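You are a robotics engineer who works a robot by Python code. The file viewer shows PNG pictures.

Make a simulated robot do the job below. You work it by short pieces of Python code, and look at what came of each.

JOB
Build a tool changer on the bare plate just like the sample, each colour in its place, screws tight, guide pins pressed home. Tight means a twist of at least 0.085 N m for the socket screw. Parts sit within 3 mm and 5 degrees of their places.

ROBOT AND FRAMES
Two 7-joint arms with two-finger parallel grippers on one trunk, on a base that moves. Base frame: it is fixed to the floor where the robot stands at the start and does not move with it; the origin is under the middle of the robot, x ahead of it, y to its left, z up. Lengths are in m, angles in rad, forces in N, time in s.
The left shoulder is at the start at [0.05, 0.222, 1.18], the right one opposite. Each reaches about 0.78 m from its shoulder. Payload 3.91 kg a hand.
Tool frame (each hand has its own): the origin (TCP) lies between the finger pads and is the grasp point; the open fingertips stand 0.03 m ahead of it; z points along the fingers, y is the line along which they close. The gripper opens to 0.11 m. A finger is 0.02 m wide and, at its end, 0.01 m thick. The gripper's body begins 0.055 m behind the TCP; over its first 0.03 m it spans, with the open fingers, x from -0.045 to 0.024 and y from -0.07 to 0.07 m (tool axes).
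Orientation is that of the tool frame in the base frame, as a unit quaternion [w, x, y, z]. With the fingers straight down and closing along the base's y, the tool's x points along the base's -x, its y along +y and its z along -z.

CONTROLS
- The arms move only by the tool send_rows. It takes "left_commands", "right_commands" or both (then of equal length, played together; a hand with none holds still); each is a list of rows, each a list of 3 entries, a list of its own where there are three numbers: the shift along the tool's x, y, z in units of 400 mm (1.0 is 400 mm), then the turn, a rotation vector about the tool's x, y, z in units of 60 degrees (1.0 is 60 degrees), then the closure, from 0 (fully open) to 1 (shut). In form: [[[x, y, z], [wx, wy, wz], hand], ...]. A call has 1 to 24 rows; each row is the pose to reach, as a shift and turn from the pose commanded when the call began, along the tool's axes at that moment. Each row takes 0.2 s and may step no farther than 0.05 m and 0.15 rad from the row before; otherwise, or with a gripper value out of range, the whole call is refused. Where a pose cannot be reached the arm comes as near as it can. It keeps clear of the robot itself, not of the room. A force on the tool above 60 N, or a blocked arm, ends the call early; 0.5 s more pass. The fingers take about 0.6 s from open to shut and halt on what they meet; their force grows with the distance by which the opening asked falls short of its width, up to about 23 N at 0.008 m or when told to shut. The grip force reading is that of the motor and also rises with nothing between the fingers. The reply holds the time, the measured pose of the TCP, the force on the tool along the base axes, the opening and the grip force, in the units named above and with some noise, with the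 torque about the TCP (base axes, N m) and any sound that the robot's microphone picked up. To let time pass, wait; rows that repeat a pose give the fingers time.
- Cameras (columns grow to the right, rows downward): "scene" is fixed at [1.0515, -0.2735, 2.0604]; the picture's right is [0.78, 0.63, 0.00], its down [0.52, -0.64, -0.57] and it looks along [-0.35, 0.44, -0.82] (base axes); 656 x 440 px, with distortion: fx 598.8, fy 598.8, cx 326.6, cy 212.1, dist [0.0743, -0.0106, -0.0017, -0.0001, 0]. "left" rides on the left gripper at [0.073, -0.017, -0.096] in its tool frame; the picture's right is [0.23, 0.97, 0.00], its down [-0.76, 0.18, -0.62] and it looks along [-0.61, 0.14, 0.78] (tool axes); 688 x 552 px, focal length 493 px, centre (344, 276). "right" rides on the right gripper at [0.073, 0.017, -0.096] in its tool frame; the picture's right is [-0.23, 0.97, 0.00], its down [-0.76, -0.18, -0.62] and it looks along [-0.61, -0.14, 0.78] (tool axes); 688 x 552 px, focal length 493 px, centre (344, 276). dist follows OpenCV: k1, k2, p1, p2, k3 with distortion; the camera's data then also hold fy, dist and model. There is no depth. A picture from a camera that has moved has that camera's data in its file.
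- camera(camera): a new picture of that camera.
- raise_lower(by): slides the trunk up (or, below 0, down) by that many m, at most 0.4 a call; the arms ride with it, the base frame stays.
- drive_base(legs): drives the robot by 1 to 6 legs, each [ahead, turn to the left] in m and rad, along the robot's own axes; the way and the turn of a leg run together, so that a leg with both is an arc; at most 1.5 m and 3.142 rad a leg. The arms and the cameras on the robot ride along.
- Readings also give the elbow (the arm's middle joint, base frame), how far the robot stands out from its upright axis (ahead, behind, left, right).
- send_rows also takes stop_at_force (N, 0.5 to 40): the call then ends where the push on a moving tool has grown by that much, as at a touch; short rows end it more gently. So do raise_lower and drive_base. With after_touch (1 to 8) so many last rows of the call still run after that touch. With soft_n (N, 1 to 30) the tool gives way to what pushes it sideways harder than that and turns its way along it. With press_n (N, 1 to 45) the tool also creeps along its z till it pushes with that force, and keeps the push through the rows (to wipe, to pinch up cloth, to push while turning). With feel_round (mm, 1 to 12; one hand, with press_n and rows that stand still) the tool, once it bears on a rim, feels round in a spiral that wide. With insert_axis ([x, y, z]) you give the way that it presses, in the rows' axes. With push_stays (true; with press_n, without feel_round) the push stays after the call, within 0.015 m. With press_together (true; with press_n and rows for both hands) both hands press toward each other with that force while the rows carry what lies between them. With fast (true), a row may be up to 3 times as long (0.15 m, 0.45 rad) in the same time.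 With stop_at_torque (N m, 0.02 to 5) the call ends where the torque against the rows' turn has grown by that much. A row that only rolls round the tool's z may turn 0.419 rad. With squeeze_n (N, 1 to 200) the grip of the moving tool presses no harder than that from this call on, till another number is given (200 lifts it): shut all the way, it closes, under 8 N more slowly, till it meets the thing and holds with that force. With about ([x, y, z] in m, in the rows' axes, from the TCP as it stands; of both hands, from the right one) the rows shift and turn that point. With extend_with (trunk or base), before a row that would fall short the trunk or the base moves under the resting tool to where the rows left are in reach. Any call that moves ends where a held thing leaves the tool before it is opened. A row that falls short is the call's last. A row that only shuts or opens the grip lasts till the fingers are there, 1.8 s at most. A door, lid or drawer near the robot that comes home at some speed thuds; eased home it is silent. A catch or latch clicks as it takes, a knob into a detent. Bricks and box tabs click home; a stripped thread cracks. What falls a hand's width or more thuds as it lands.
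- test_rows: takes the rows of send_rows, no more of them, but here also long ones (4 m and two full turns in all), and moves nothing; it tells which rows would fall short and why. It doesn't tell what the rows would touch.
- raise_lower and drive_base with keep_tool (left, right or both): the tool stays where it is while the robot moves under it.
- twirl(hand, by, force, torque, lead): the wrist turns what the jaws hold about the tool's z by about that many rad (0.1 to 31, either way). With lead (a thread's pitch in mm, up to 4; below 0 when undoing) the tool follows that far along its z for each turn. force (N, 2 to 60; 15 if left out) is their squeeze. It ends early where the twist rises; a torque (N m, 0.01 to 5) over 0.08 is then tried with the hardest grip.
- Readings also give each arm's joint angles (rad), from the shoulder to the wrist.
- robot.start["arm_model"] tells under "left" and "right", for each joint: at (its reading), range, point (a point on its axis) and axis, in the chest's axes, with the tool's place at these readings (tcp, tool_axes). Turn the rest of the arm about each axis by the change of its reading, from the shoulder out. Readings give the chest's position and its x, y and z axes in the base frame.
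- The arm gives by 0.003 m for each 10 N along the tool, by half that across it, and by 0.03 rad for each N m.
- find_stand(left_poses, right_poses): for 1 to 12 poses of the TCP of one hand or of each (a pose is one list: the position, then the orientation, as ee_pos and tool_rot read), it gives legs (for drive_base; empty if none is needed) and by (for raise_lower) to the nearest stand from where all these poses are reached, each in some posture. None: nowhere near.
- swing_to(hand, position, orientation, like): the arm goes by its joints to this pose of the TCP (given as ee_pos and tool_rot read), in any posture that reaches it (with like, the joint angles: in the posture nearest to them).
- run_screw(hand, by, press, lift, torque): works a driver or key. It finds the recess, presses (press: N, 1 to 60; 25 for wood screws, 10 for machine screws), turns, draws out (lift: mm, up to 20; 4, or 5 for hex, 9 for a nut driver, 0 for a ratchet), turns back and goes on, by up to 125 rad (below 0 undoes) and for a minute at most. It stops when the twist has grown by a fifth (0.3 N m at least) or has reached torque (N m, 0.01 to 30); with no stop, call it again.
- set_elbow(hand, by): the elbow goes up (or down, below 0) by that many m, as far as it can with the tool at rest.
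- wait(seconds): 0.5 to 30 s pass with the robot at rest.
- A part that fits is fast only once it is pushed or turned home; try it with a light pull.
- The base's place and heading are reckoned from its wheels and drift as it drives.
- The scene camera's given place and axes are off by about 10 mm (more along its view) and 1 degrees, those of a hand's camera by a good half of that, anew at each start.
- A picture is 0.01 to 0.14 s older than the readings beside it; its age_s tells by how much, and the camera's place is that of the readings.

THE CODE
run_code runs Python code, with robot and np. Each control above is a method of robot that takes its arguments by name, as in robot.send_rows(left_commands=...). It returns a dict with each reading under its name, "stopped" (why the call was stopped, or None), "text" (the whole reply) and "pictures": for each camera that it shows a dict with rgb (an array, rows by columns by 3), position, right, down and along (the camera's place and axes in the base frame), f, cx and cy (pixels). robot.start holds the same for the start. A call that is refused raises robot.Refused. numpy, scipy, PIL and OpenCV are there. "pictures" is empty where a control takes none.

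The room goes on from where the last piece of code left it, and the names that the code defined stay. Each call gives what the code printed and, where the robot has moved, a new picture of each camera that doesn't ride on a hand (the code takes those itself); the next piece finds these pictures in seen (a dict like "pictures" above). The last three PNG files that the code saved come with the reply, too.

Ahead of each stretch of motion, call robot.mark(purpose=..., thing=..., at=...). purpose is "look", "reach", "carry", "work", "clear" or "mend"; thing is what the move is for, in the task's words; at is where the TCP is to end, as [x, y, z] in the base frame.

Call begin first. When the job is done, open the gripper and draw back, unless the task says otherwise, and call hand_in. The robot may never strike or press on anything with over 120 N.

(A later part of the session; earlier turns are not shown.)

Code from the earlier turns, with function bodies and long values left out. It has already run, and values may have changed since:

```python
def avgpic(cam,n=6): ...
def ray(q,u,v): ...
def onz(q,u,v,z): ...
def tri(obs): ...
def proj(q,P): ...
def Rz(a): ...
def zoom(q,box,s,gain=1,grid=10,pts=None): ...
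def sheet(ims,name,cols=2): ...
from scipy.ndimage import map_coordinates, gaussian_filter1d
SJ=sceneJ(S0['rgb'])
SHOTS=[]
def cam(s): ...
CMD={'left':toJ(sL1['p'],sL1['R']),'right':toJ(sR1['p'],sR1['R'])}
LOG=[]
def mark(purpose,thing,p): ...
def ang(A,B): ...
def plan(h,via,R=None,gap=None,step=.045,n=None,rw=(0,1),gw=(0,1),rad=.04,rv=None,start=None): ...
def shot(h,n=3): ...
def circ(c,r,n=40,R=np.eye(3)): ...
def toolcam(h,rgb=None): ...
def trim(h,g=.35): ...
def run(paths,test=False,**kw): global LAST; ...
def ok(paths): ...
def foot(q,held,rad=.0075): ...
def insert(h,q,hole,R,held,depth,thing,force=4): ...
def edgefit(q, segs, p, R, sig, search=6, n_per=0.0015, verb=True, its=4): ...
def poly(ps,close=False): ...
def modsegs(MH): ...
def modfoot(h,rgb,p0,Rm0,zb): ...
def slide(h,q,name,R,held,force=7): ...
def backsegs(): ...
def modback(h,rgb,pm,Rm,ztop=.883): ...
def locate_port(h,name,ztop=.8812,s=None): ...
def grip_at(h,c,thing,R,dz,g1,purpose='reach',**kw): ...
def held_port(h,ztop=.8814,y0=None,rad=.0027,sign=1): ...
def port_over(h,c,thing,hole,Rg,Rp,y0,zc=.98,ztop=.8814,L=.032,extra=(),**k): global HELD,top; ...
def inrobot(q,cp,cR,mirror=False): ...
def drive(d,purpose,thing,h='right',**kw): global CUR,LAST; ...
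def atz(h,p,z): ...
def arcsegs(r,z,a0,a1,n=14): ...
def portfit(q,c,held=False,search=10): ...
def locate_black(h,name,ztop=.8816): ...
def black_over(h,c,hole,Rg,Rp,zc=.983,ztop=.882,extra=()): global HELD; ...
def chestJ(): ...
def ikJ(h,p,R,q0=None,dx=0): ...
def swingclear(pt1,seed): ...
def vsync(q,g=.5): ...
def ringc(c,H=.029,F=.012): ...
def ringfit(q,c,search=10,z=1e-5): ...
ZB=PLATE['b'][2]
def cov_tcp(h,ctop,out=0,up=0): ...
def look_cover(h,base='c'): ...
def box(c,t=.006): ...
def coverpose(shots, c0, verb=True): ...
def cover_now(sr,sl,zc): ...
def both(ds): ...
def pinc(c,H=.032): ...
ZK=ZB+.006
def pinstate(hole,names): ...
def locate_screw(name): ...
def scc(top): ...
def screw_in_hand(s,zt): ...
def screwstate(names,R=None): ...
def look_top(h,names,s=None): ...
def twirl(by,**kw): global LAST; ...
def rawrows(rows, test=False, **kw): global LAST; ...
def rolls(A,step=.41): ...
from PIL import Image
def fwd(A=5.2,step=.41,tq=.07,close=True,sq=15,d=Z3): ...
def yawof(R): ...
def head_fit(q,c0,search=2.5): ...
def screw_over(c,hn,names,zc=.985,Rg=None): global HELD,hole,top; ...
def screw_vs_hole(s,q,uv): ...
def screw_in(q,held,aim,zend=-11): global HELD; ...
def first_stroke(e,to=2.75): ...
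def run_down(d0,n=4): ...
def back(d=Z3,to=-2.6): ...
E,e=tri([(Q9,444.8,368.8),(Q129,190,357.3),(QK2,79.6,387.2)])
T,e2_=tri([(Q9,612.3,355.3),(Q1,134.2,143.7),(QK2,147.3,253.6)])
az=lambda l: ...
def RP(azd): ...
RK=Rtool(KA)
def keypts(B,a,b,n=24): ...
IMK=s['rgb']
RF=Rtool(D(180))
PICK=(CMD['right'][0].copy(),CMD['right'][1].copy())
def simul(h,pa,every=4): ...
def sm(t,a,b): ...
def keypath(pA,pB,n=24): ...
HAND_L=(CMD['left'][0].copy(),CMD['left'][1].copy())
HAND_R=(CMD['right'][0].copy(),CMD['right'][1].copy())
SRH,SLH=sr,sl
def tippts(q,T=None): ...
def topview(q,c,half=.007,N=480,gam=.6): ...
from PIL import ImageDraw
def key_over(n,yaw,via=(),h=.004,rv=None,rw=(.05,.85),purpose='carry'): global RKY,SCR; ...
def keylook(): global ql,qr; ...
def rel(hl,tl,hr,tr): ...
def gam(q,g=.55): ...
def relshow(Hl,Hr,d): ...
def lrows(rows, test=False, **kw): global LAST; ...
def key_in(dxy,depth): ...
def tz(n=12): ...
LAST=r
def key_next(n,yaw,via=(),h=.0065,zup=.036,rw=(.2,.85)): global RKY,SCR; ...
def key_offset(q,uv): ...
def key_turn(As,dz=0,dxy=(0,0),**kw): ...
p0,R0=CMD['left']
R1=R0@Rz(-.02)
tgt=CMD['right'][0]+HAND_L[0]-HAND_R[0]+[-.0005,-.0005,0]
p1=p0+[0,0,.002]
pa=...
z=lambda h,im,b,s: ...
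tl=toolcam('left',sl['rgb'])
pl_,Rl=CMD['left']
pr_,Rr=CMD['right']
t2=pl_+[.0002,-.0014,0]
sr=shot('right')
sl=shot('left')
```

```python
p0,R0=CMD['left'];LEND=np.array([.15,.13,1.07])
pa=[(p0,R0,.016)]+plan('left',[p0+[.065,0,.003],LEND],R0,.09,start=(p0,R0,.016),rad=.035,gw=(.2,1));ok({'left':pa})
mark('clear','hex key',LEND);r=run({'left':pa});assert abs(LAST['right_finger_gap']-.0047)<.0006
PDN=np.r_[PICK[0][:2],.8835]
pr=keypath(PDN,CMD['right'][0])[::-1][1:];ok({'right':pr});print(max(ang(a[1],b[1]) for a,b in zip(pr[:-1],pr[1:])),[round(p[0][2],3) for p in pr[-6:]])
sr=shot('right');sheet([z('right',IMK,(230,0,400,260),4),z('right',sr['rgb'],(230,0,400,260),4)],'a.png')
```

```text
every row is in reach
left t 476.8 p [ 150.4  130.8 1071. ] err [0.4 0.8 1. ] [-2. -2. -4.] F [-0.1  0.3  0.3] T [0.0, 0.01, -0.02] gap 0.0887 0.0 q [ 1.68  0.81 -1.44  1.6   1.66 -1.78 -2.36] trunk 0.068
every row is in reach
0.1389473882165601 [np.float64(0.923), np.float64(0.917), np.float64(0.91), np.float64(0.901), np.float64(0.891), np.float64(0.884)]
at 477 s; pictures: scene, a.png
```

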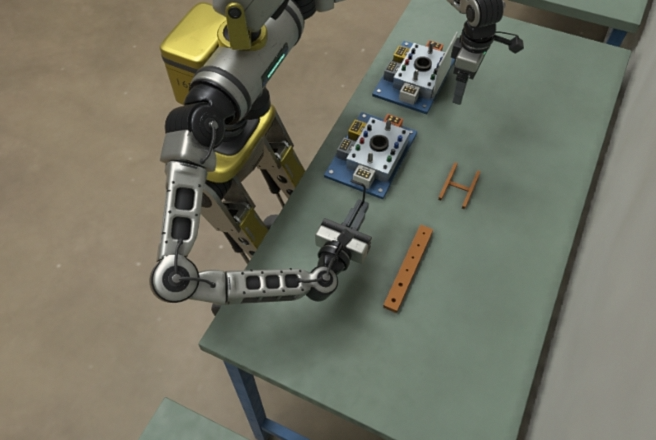

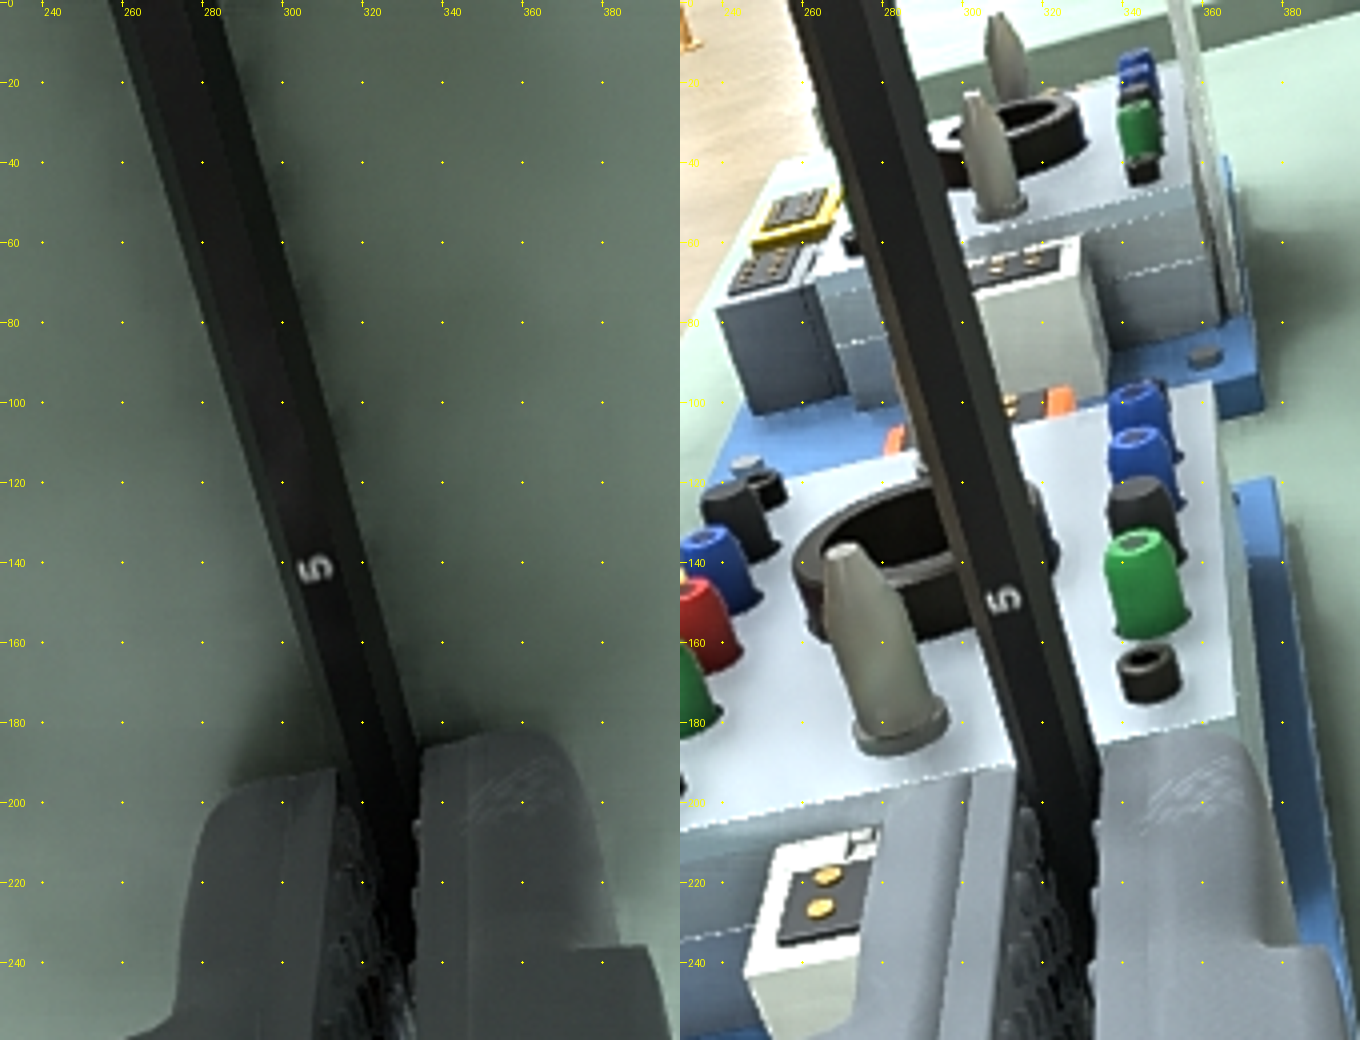

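```python
PDN[2]=.8855;pr=keypath(PDN,CMD['right'][0])[::-1][1:]
mark('carry','hex key',np.r_[PDN[:2],.880]);r=run({'right':pr});trim('right',.4)
assert abs(LAST['right_finger_gap']-.0047)<.0006 and not r['stopped']
r=run({'right':[(np.r_[PDN[:2],z_],RK,0) for z_ in (.8835,.8818,.8805,.8795)]},stop_at_force=2)
sr=shot('right');sheet([z('right',IMK,(230,0,400,260),4),z('right',sr['rgb'],(230,0,400,260),4)],'a.png')
```

```text
right t 482.0 p [  46.5 -231.8  885.1] err [ 0.3  1.  -0.4] [ 4. -1. -3.] F [ 0.3 -0.7  0.4] T [0.01, 0.01, 0.0] gap 0.0048 22.9 q [ 1.2   0.7  -1.48  2.01 -1.89  1.55  1.77] trunk 0.068
right t 483.1 p [  45.2 -233.5  879.6] err [-1.  -0.7  0.1] [ 4. -1. -1.] F [-0.4 -0.5  0.9] T [-0.02, -0.01, -0.02] gap 0.0048 23.2 q [ 1.19  0.7  -1.49  2.   -1.9   1.54  1.76] trunk 0.068
at 483 s; pictures: scene, a.png
```

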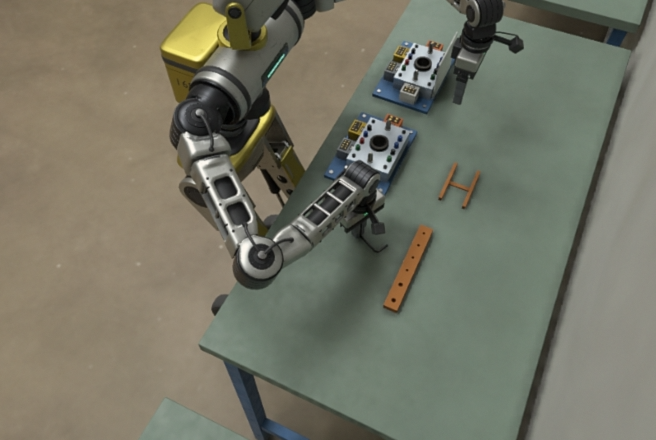

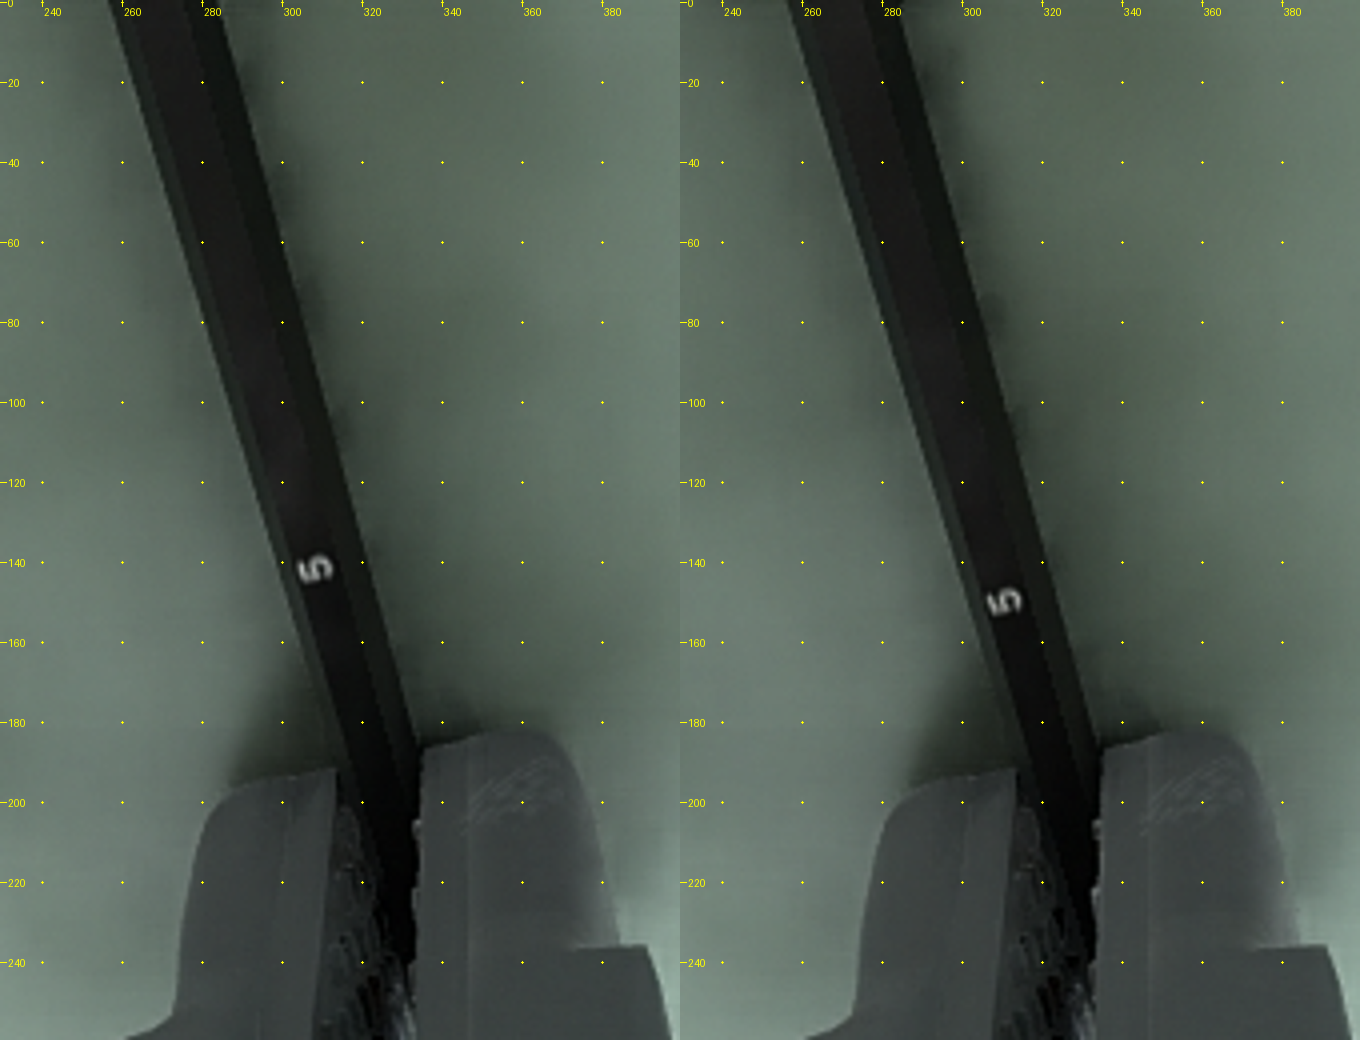

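```python
p0,R0=CMD['right'];REND=np.array([.07,-.29,1.04])
pa=[(p0,R0,.018)]+plan('right',[p0+[0,0,.07],REND],R0,.09,start=(p0,R0,.018),gw=(.2,1));ok({'right':pa})
mark('clear','hex key',REND);r=run({'right':pa})
sl=shot('left',8);sr=shot('right',8);sc_=avgpic('scene',12)
zoom(sc_,(305,25,475,265),5,1.25,0).save('a.png');Image.fromarray(sl['rgb']).resize((1376,1104),Image.LANCZOS).save('b.png');Image.fromarray(sr['rgb']).resize((1376,1104),Image.LANCZOS).save('c.png')
```

```text
every row is in reach
right t 485.2 p [  69.3 -291.1 1040.1] err [-0.7 -1.1  0.1] [ 3.  1. -1.] F [ 0.2 -0.5  0.8] T [0.0, -0.01, 0.0] gap 0.0899 0.0 q [ 1.51  0.85 -1.3   2.   -1.51  1.79  1.62] trunk 0.068
at 485 s; pictures: scene, a.png, b.png, c.png
```

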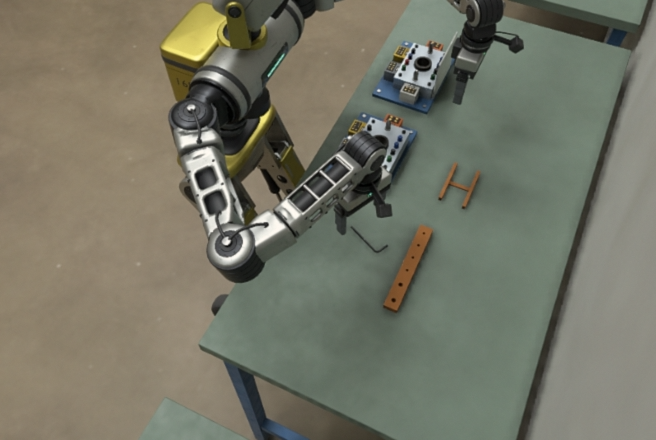

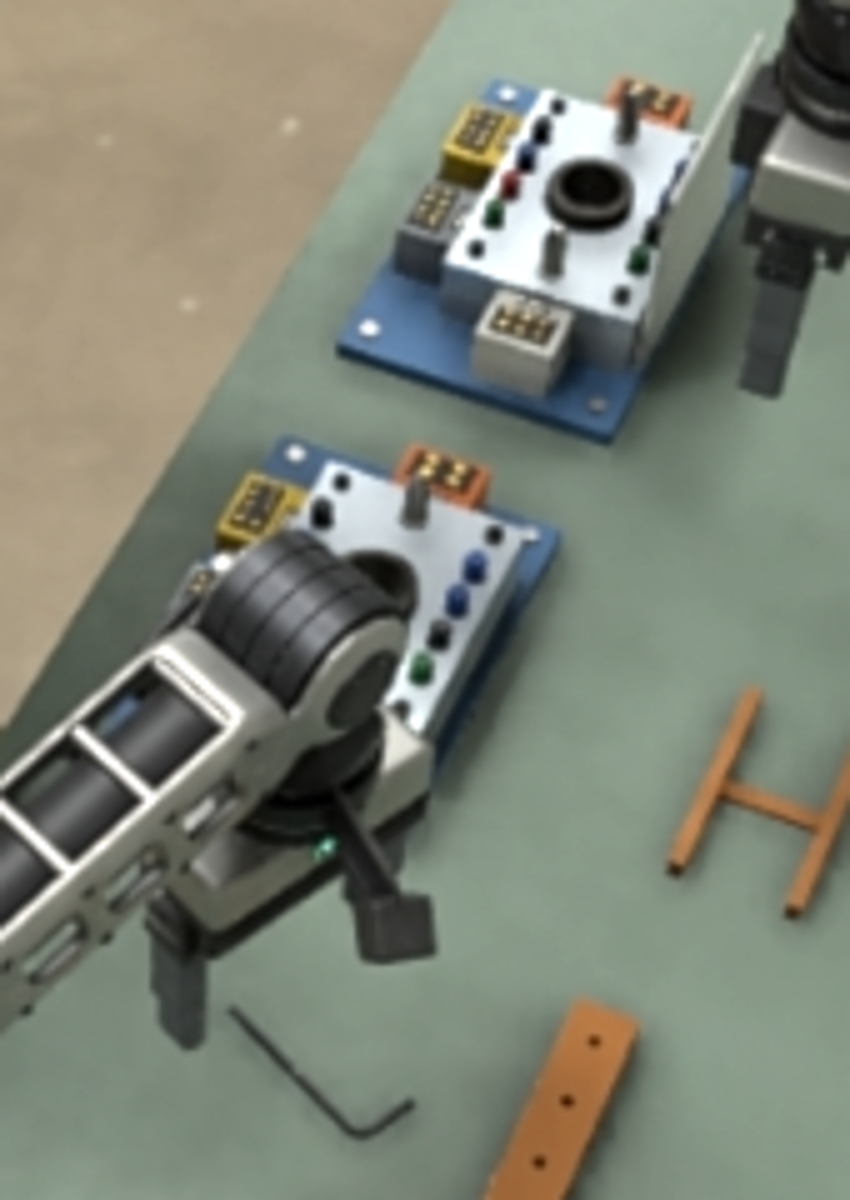

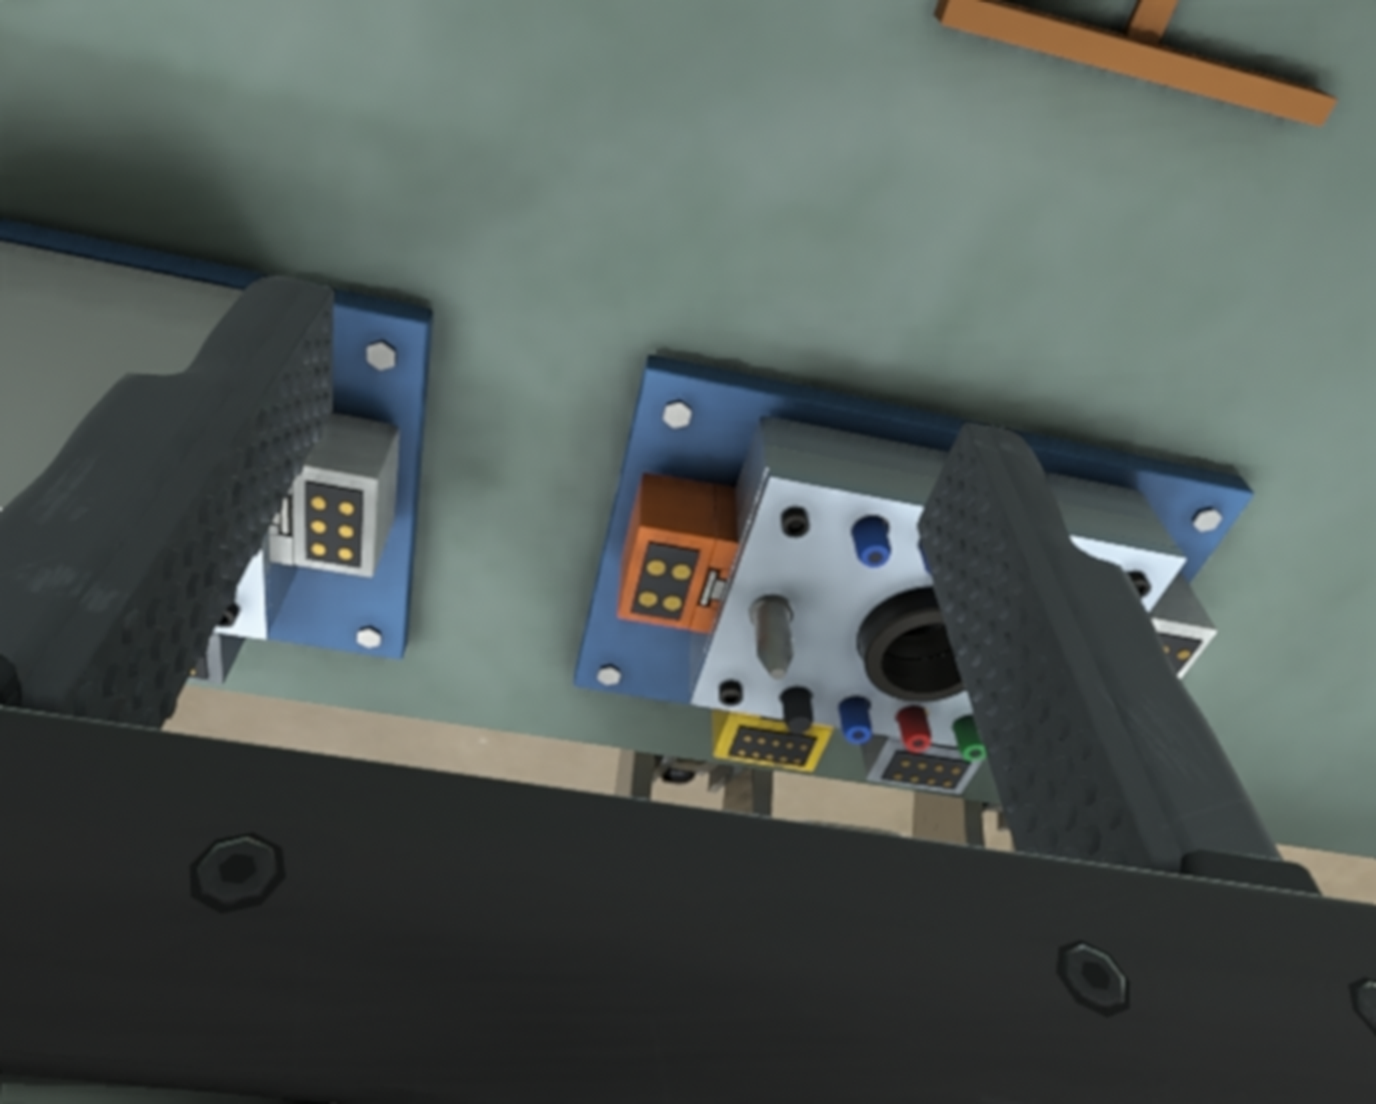

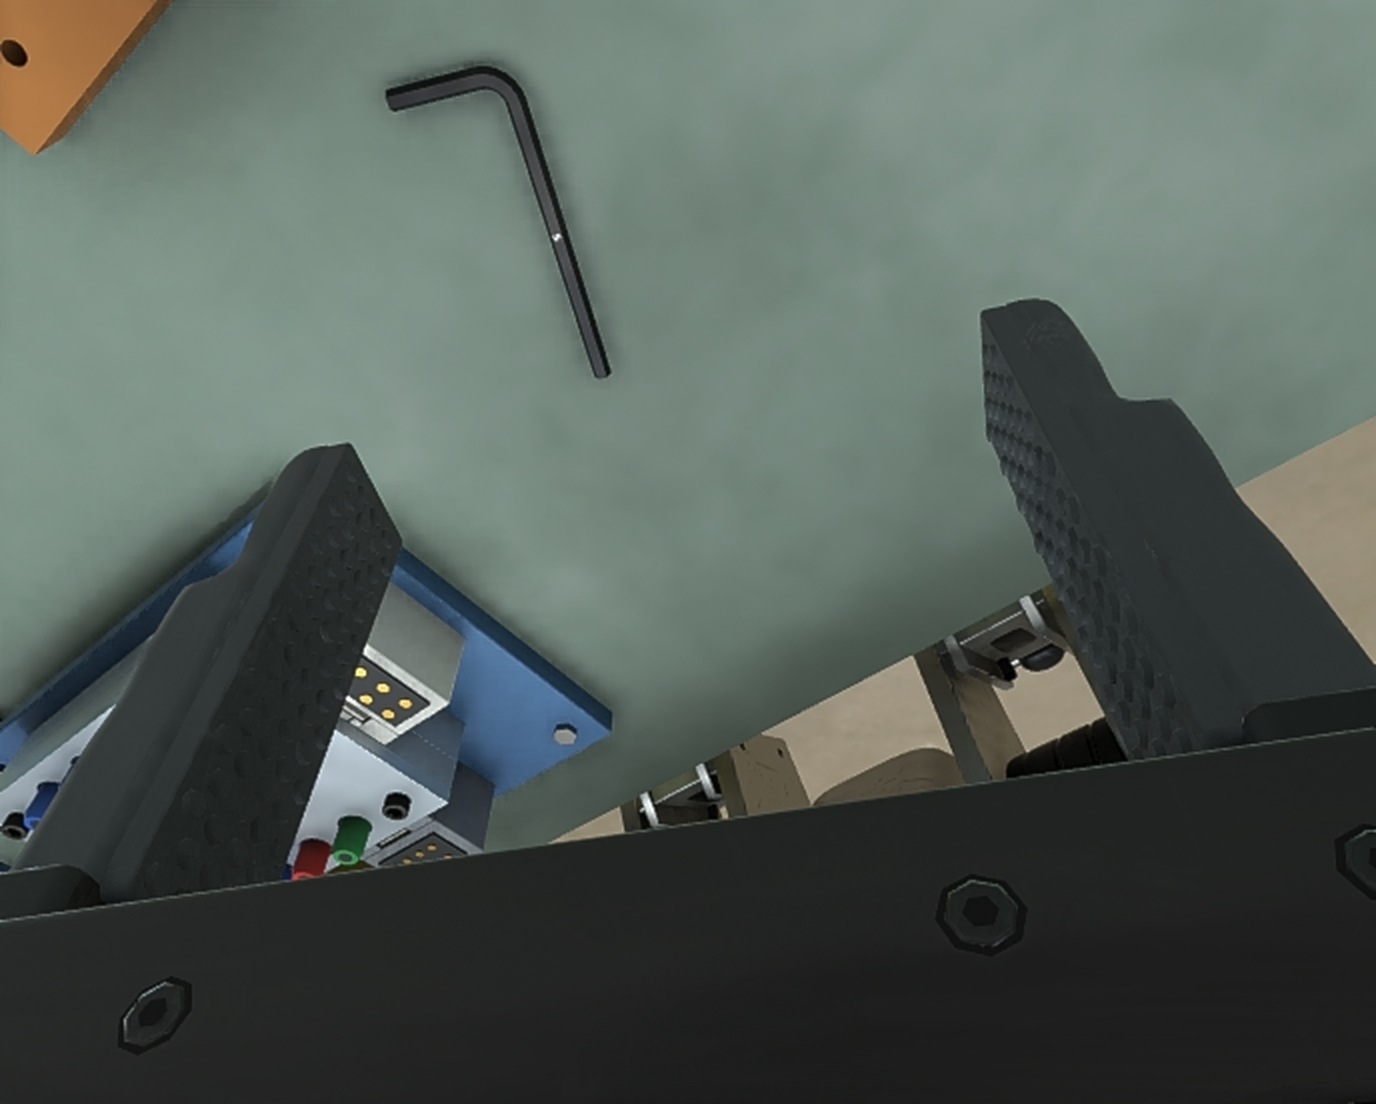

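```python
seen_l={}
for L,cm,k in LOG:
    for l in L['text'].split('\n'):
        if any(w in l.lower() for w in ('sound','click','thud','crack','heard','snap')): print(L['time'],l[:140])
s=[s for s in SHOTS if s['h']=='right' and abs(s['r']['time']-469.8)<.1][-1];q=cam(s)
zp=.914
Mp=np.vstack([circ([x,y,zp],.004,10) for x in (-.042,.042) for y in (-.036,-.012,.012,.036)]+[circ([0,y,.9322],.0025,8) for y in (-.058,.058)]+[circ([x,y,ZK+.006],.0045,10) for x in (-.042,.042) for y in (-.062,.062)]+[circ([0,0,ZK+.010],.024,40)]+[np.array([[x,-.075,ZK] for x in np.linspace(-.055,.055,23)])])+[-.001,0,.0012]
a=zoom(q,(140,70,400,300),3.4,1.2,0,proj(q,Mp));b=zoom(q,(230,0,380,125),6,1.2,0,proj(q,Mp+[0,.311,0]));sheet([a,b],'a.png')
qk=cam(sr);print('key end now',onz(qk,301,187,.852),'was',E,'tip now',onz(qk,195,50,.852),'was',T)
```

```text
200.2 heard: snap
213.6 heard: snap
key end now [ 0.0253 -0.2232  0.852 ] was [ 0.0272 -0.2229  0.8522] tip now [ 0.122  -0.2344  0.852 ] was [ 0.1247 -0.2342  0.8518]
at 485 s; pictures: a.png
```

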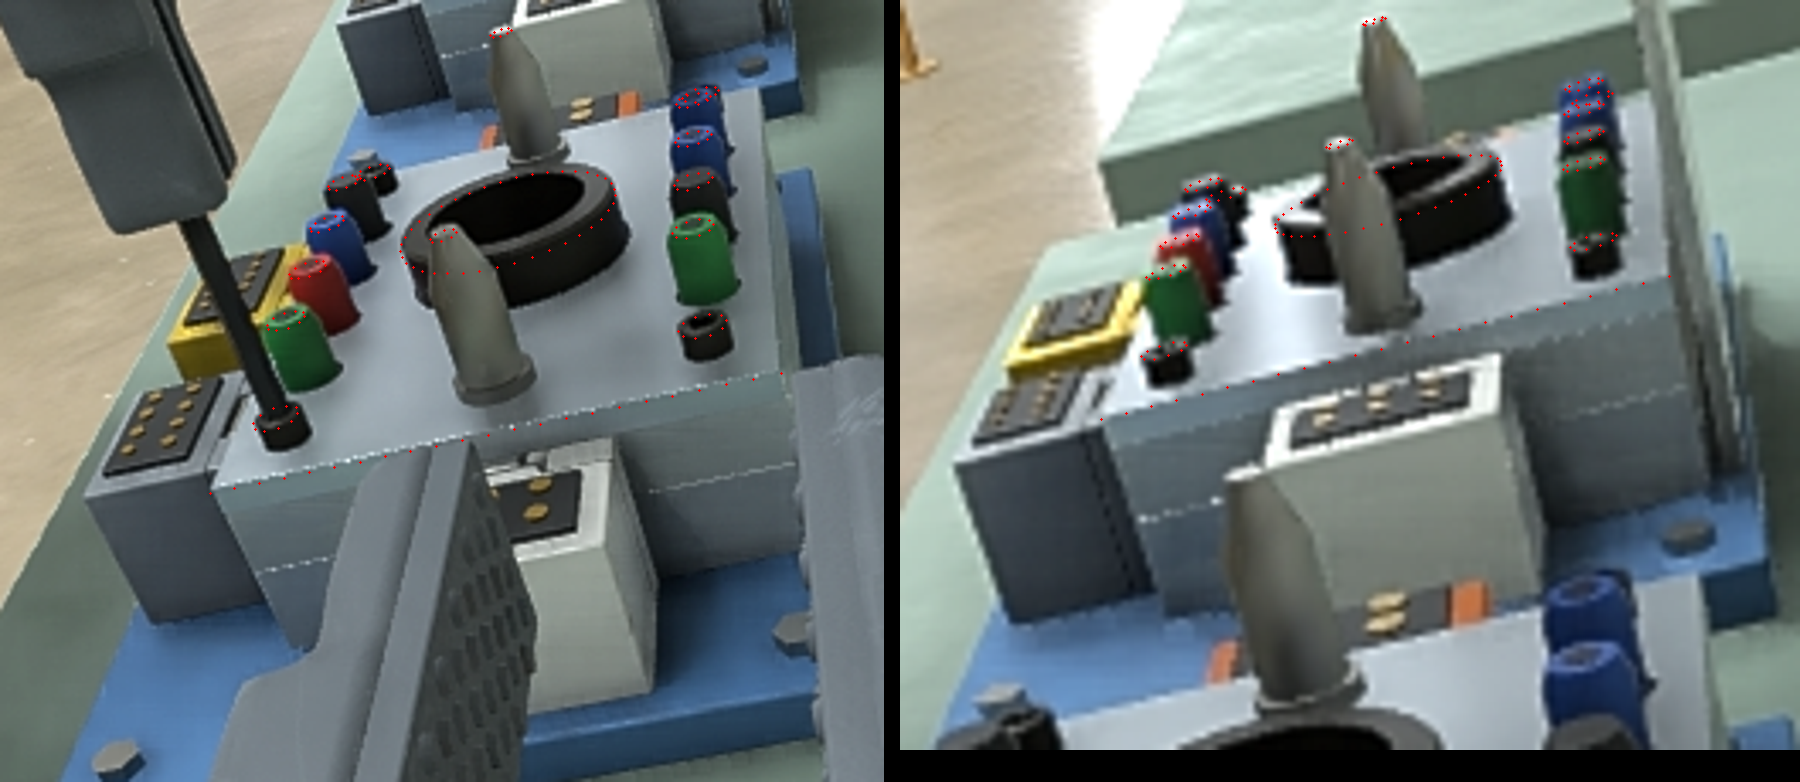

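```python
B=lambda x,y:(140+x/3.4-.5,70+y/3.4-.5);S=lambda x,y:(230+(x-900)/6-.5,y/6-.5)
for n,ub,us in (('grey',B(85,495),S(955,465)),('yellow',B(168,346),S(1005,364))):
    p=onz(q,*ub,ZB+.0012);o,d=ray(q,*us);p2=o+d*(p[1]+.311-o[1])/d[1];print(n,((p-p2+[0,.311,0])*1e3).round(1))
qa=cam(SHOTS[137]);qb=cam(sl)
print('white',((onz(qa,361/2,372/2,ZB)+[0,.311,0]-onz(qb,379/2,477/2,ZB))*1e3).round(1))
A=lambda x,y:(305+x/5-.5,25+y/5-.5)
for n,ub,us in (('orange',A(446,468),A(651,100)),('yellow',A(256,505),A(479,131))):
    print(n,((onz(SJ,*ub,ZB)+[0,.311,0]-onz(SJ,*us,ZB))*1e3).round(1))
```

```text
grey [0.5 0.  1. ]
yellow [ 1.2  0.  -0.2]
white [-0.4  0.7  0. ]
orange [-1.2  4.2  0. ]
yellow [-1.4  3.2  0. ]
at 485 s; pictures: none, as the robot has not moved
```

```python
for n,ub,us in (('fixed bolt',A(296,454),A(507,93)),('screw',A(341,483),A(558,106))):
    print(n,((onz(SJ,*ub,.863 if 'bolt' in n else .904)+[0,.311,0]-onz(SJ,*us,.863 if 'bolt' in n else .904))*1e3).round(1))
qo=cam([s for s in SHOTS if s['h']=='left' and abs(s['r']['time']-439.2)<.1][-1])
print('orange top',tri([(qb,664/2,586/2),(qo,240,211.5),(cam(SHOTS[116]),506,144.5)]))
qw=cam([s for s in SHOTS if s['h']=='left' and abs(s['r']['time']-469.8)<.1][-1])
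print('white top',tri([(qa,306/2,436/2),(qw,456,53.5),(cam(SHOTS[129]),183,214.5)]))
```

```text
fixed bolt [0.4 0.6 0. ]
screw [-0.6  0.7  0. ]
orange top (array([-0.0003,  0.0972,  0.8983]), [np.float64(0.0005237694740914935), np.float64(0.00032556106951821007), np.float64(0.0002973798196935431)])
white top (array([-0.0008, -0.0972,  0.8964]), [np.float64(0.0018504998983948715), np.float64(0.0029733973890117005), np.float64(0.0019224913698273817)])
at 485 s; pictures: none, as the robot has not moved
```

```python
Po=np.array([0,.0972+.311,.898]);cands=[]
for s in SHOTS:
    qq=cam(s);u,v=proj(qq,Po)[0];d=qq['position']-Po
    if 20<u<668 and 20<v<380 and -d@qq['along']>0: cands.append((round(np.linalg.norm(d),3),s['i'],s['h'],s['k'],round(u),round(v),round(np.degrees(np.arccos(d[2]/np.linalg.norm(d))))))
print(sorted(cands)[:14])
def colview(q,c,half=.03,N=400):
    x=np.linspace(-half,half,N);X,Y=np.meshgrid(x,-x);uv=proj(q,np.c_[X.ravel(),Y.ravel(),0*X.ravel()]+c)
    g=np.stack([map_coordinates(q['rgb'][...,k].astype(float),[uv[:,1],uv[:,0]],order=3,mode='nearest').reshape(N,N) for k in range(3)],2)
    im=Image.fromarray(np.clip(g*1.3,0,255).astype('uint8'));dr=ImageDraw.Draw(im)
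    for t in np.arange(-25,26,5):
        for w in np.arange(-25,26,5): dr.ellipse([N/2+t*N/60-1,N/2+w*N/60-1,N/2+t*N/60+1,N/2+w*N/60+1],fill=(0,255,255) if t or w else (255,0,0))
    return im
qs=dict(SJ);qs['rgb']=sc_['rgb'];Py=np.array([-.077,.025+.311,.898]);dy=np.array([0,.311,0])
ims=[colview(qs,Po-dy),colview(qs,Po),colview(qs,Py-dy),colview(qs,Py),colview(qo,Po-dy)]+[colview(cam(SHOTS[c[1]]),Po) for c in sorted(cands)[:7]]
sheet(ims,'a.png',4)
```

```text
[(np.float64(0.343), 2, 'left', 1, 466, 118, 25), (np.float64(0.724), 136, 'right', 4, 316, 36, 78), (np.float64(0.724), 138, 'right', 4, 317, 37, 78), (np.float64(0.724), 140, 'right', 4, 317, 38, 78), (np.float64(0.772), 142, 'right', 4, 317, 25, 79), (np.float64(0.772), 144, 'right', 4, 317, 25, 79), (np.float64(0.772), 146, 'right', 4, 318, 25, 79), (np.float64(0.772), 148, 'right', 4, 317, 25, 79), (np.float64(0.772), 150, 'right', 4, 318, 25, 79), (np.float64(0.772), 152, 'right', 4, 318, 25, 79), (np.float64(0.772), 154, 'right', 4, 318, 25, 79), (np.float64(0.772), 156, 'right', 4, 317, 25, 79), (np.float64(0.772), 158, 'right', 4, 318, 25, 79), (np.float64(0.772), 160, 'right', 4, 317, 25, 79)]
at 485 s; pictures: a.png
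```

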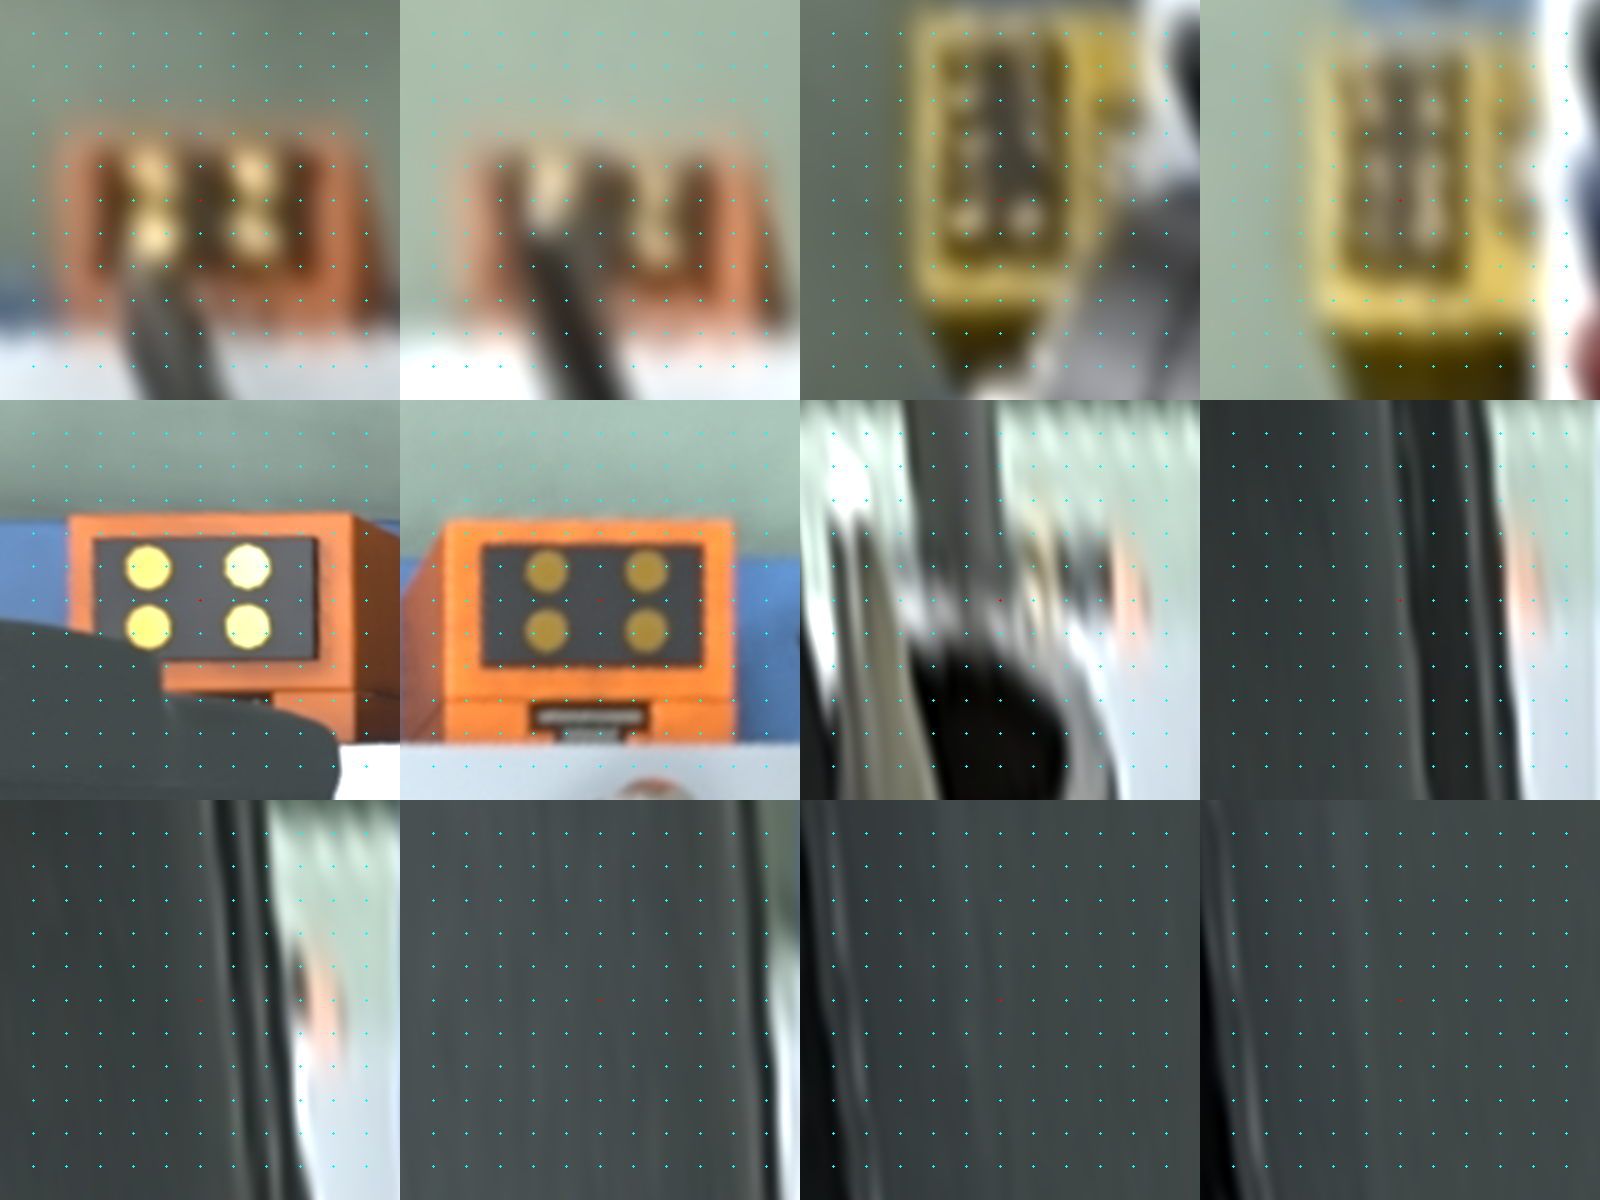

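```python
def byt(h,t): return cam([s for s in SHOTS if s['h']==h and abs(s['r']['time']-t)<.11][-1])
Py=np.array([-.0772,.03+.311,.898]);Pg=Py-[0,.06,0];q2=cam(SHOTS[2])
L_=[('B y r116',cam(SHOTS[116]),Py-dy),('B y r120',cam(SHOTS[120]),Py-dy),('B y l459',byt('left',459.3),Py-dy),('B y l470',byt('left',469.8),Py-dy),
('S y l2',q2,Py),('S y r136',cam(SHOTS[136]),Py),('B y r136',cam(SHOTS[136]),Py-dy),('B y scene',qs,Py-dy),
('S y scene',qs,Py),('S g l2',q2,Pg),('B g l459',byt('left',459.3),Pg-dy),('B g r136',cam(SHOTS[136]),Pg-dy)]
ims=[]
for n,qq,c_ in L_:
    im=colview(qq,c_);ImageDraw.Draw(im).text((4,4),n,fill=(255,0,0));ims.append(im)
sheet(ims,'a.png',4)
```

```text
at 485 s; pictures: a.png
```

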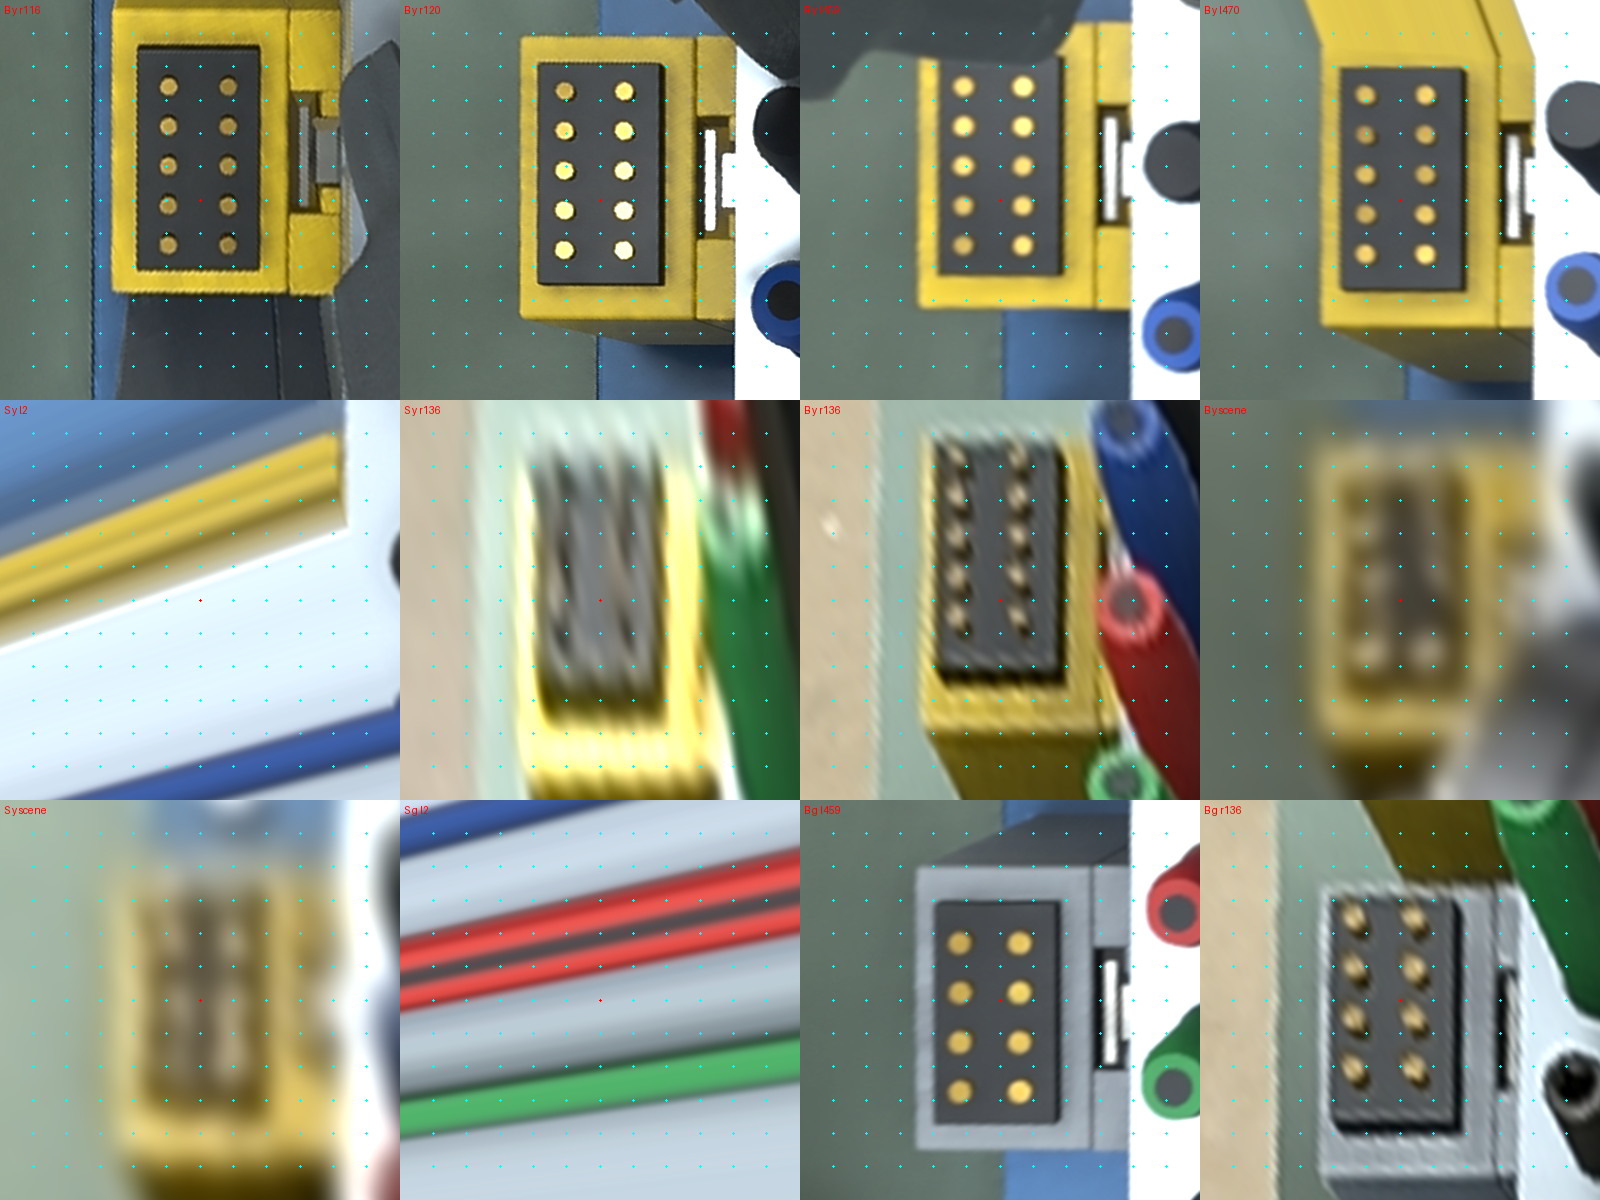

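Request:
hand_in()

```text
Handed in.
```

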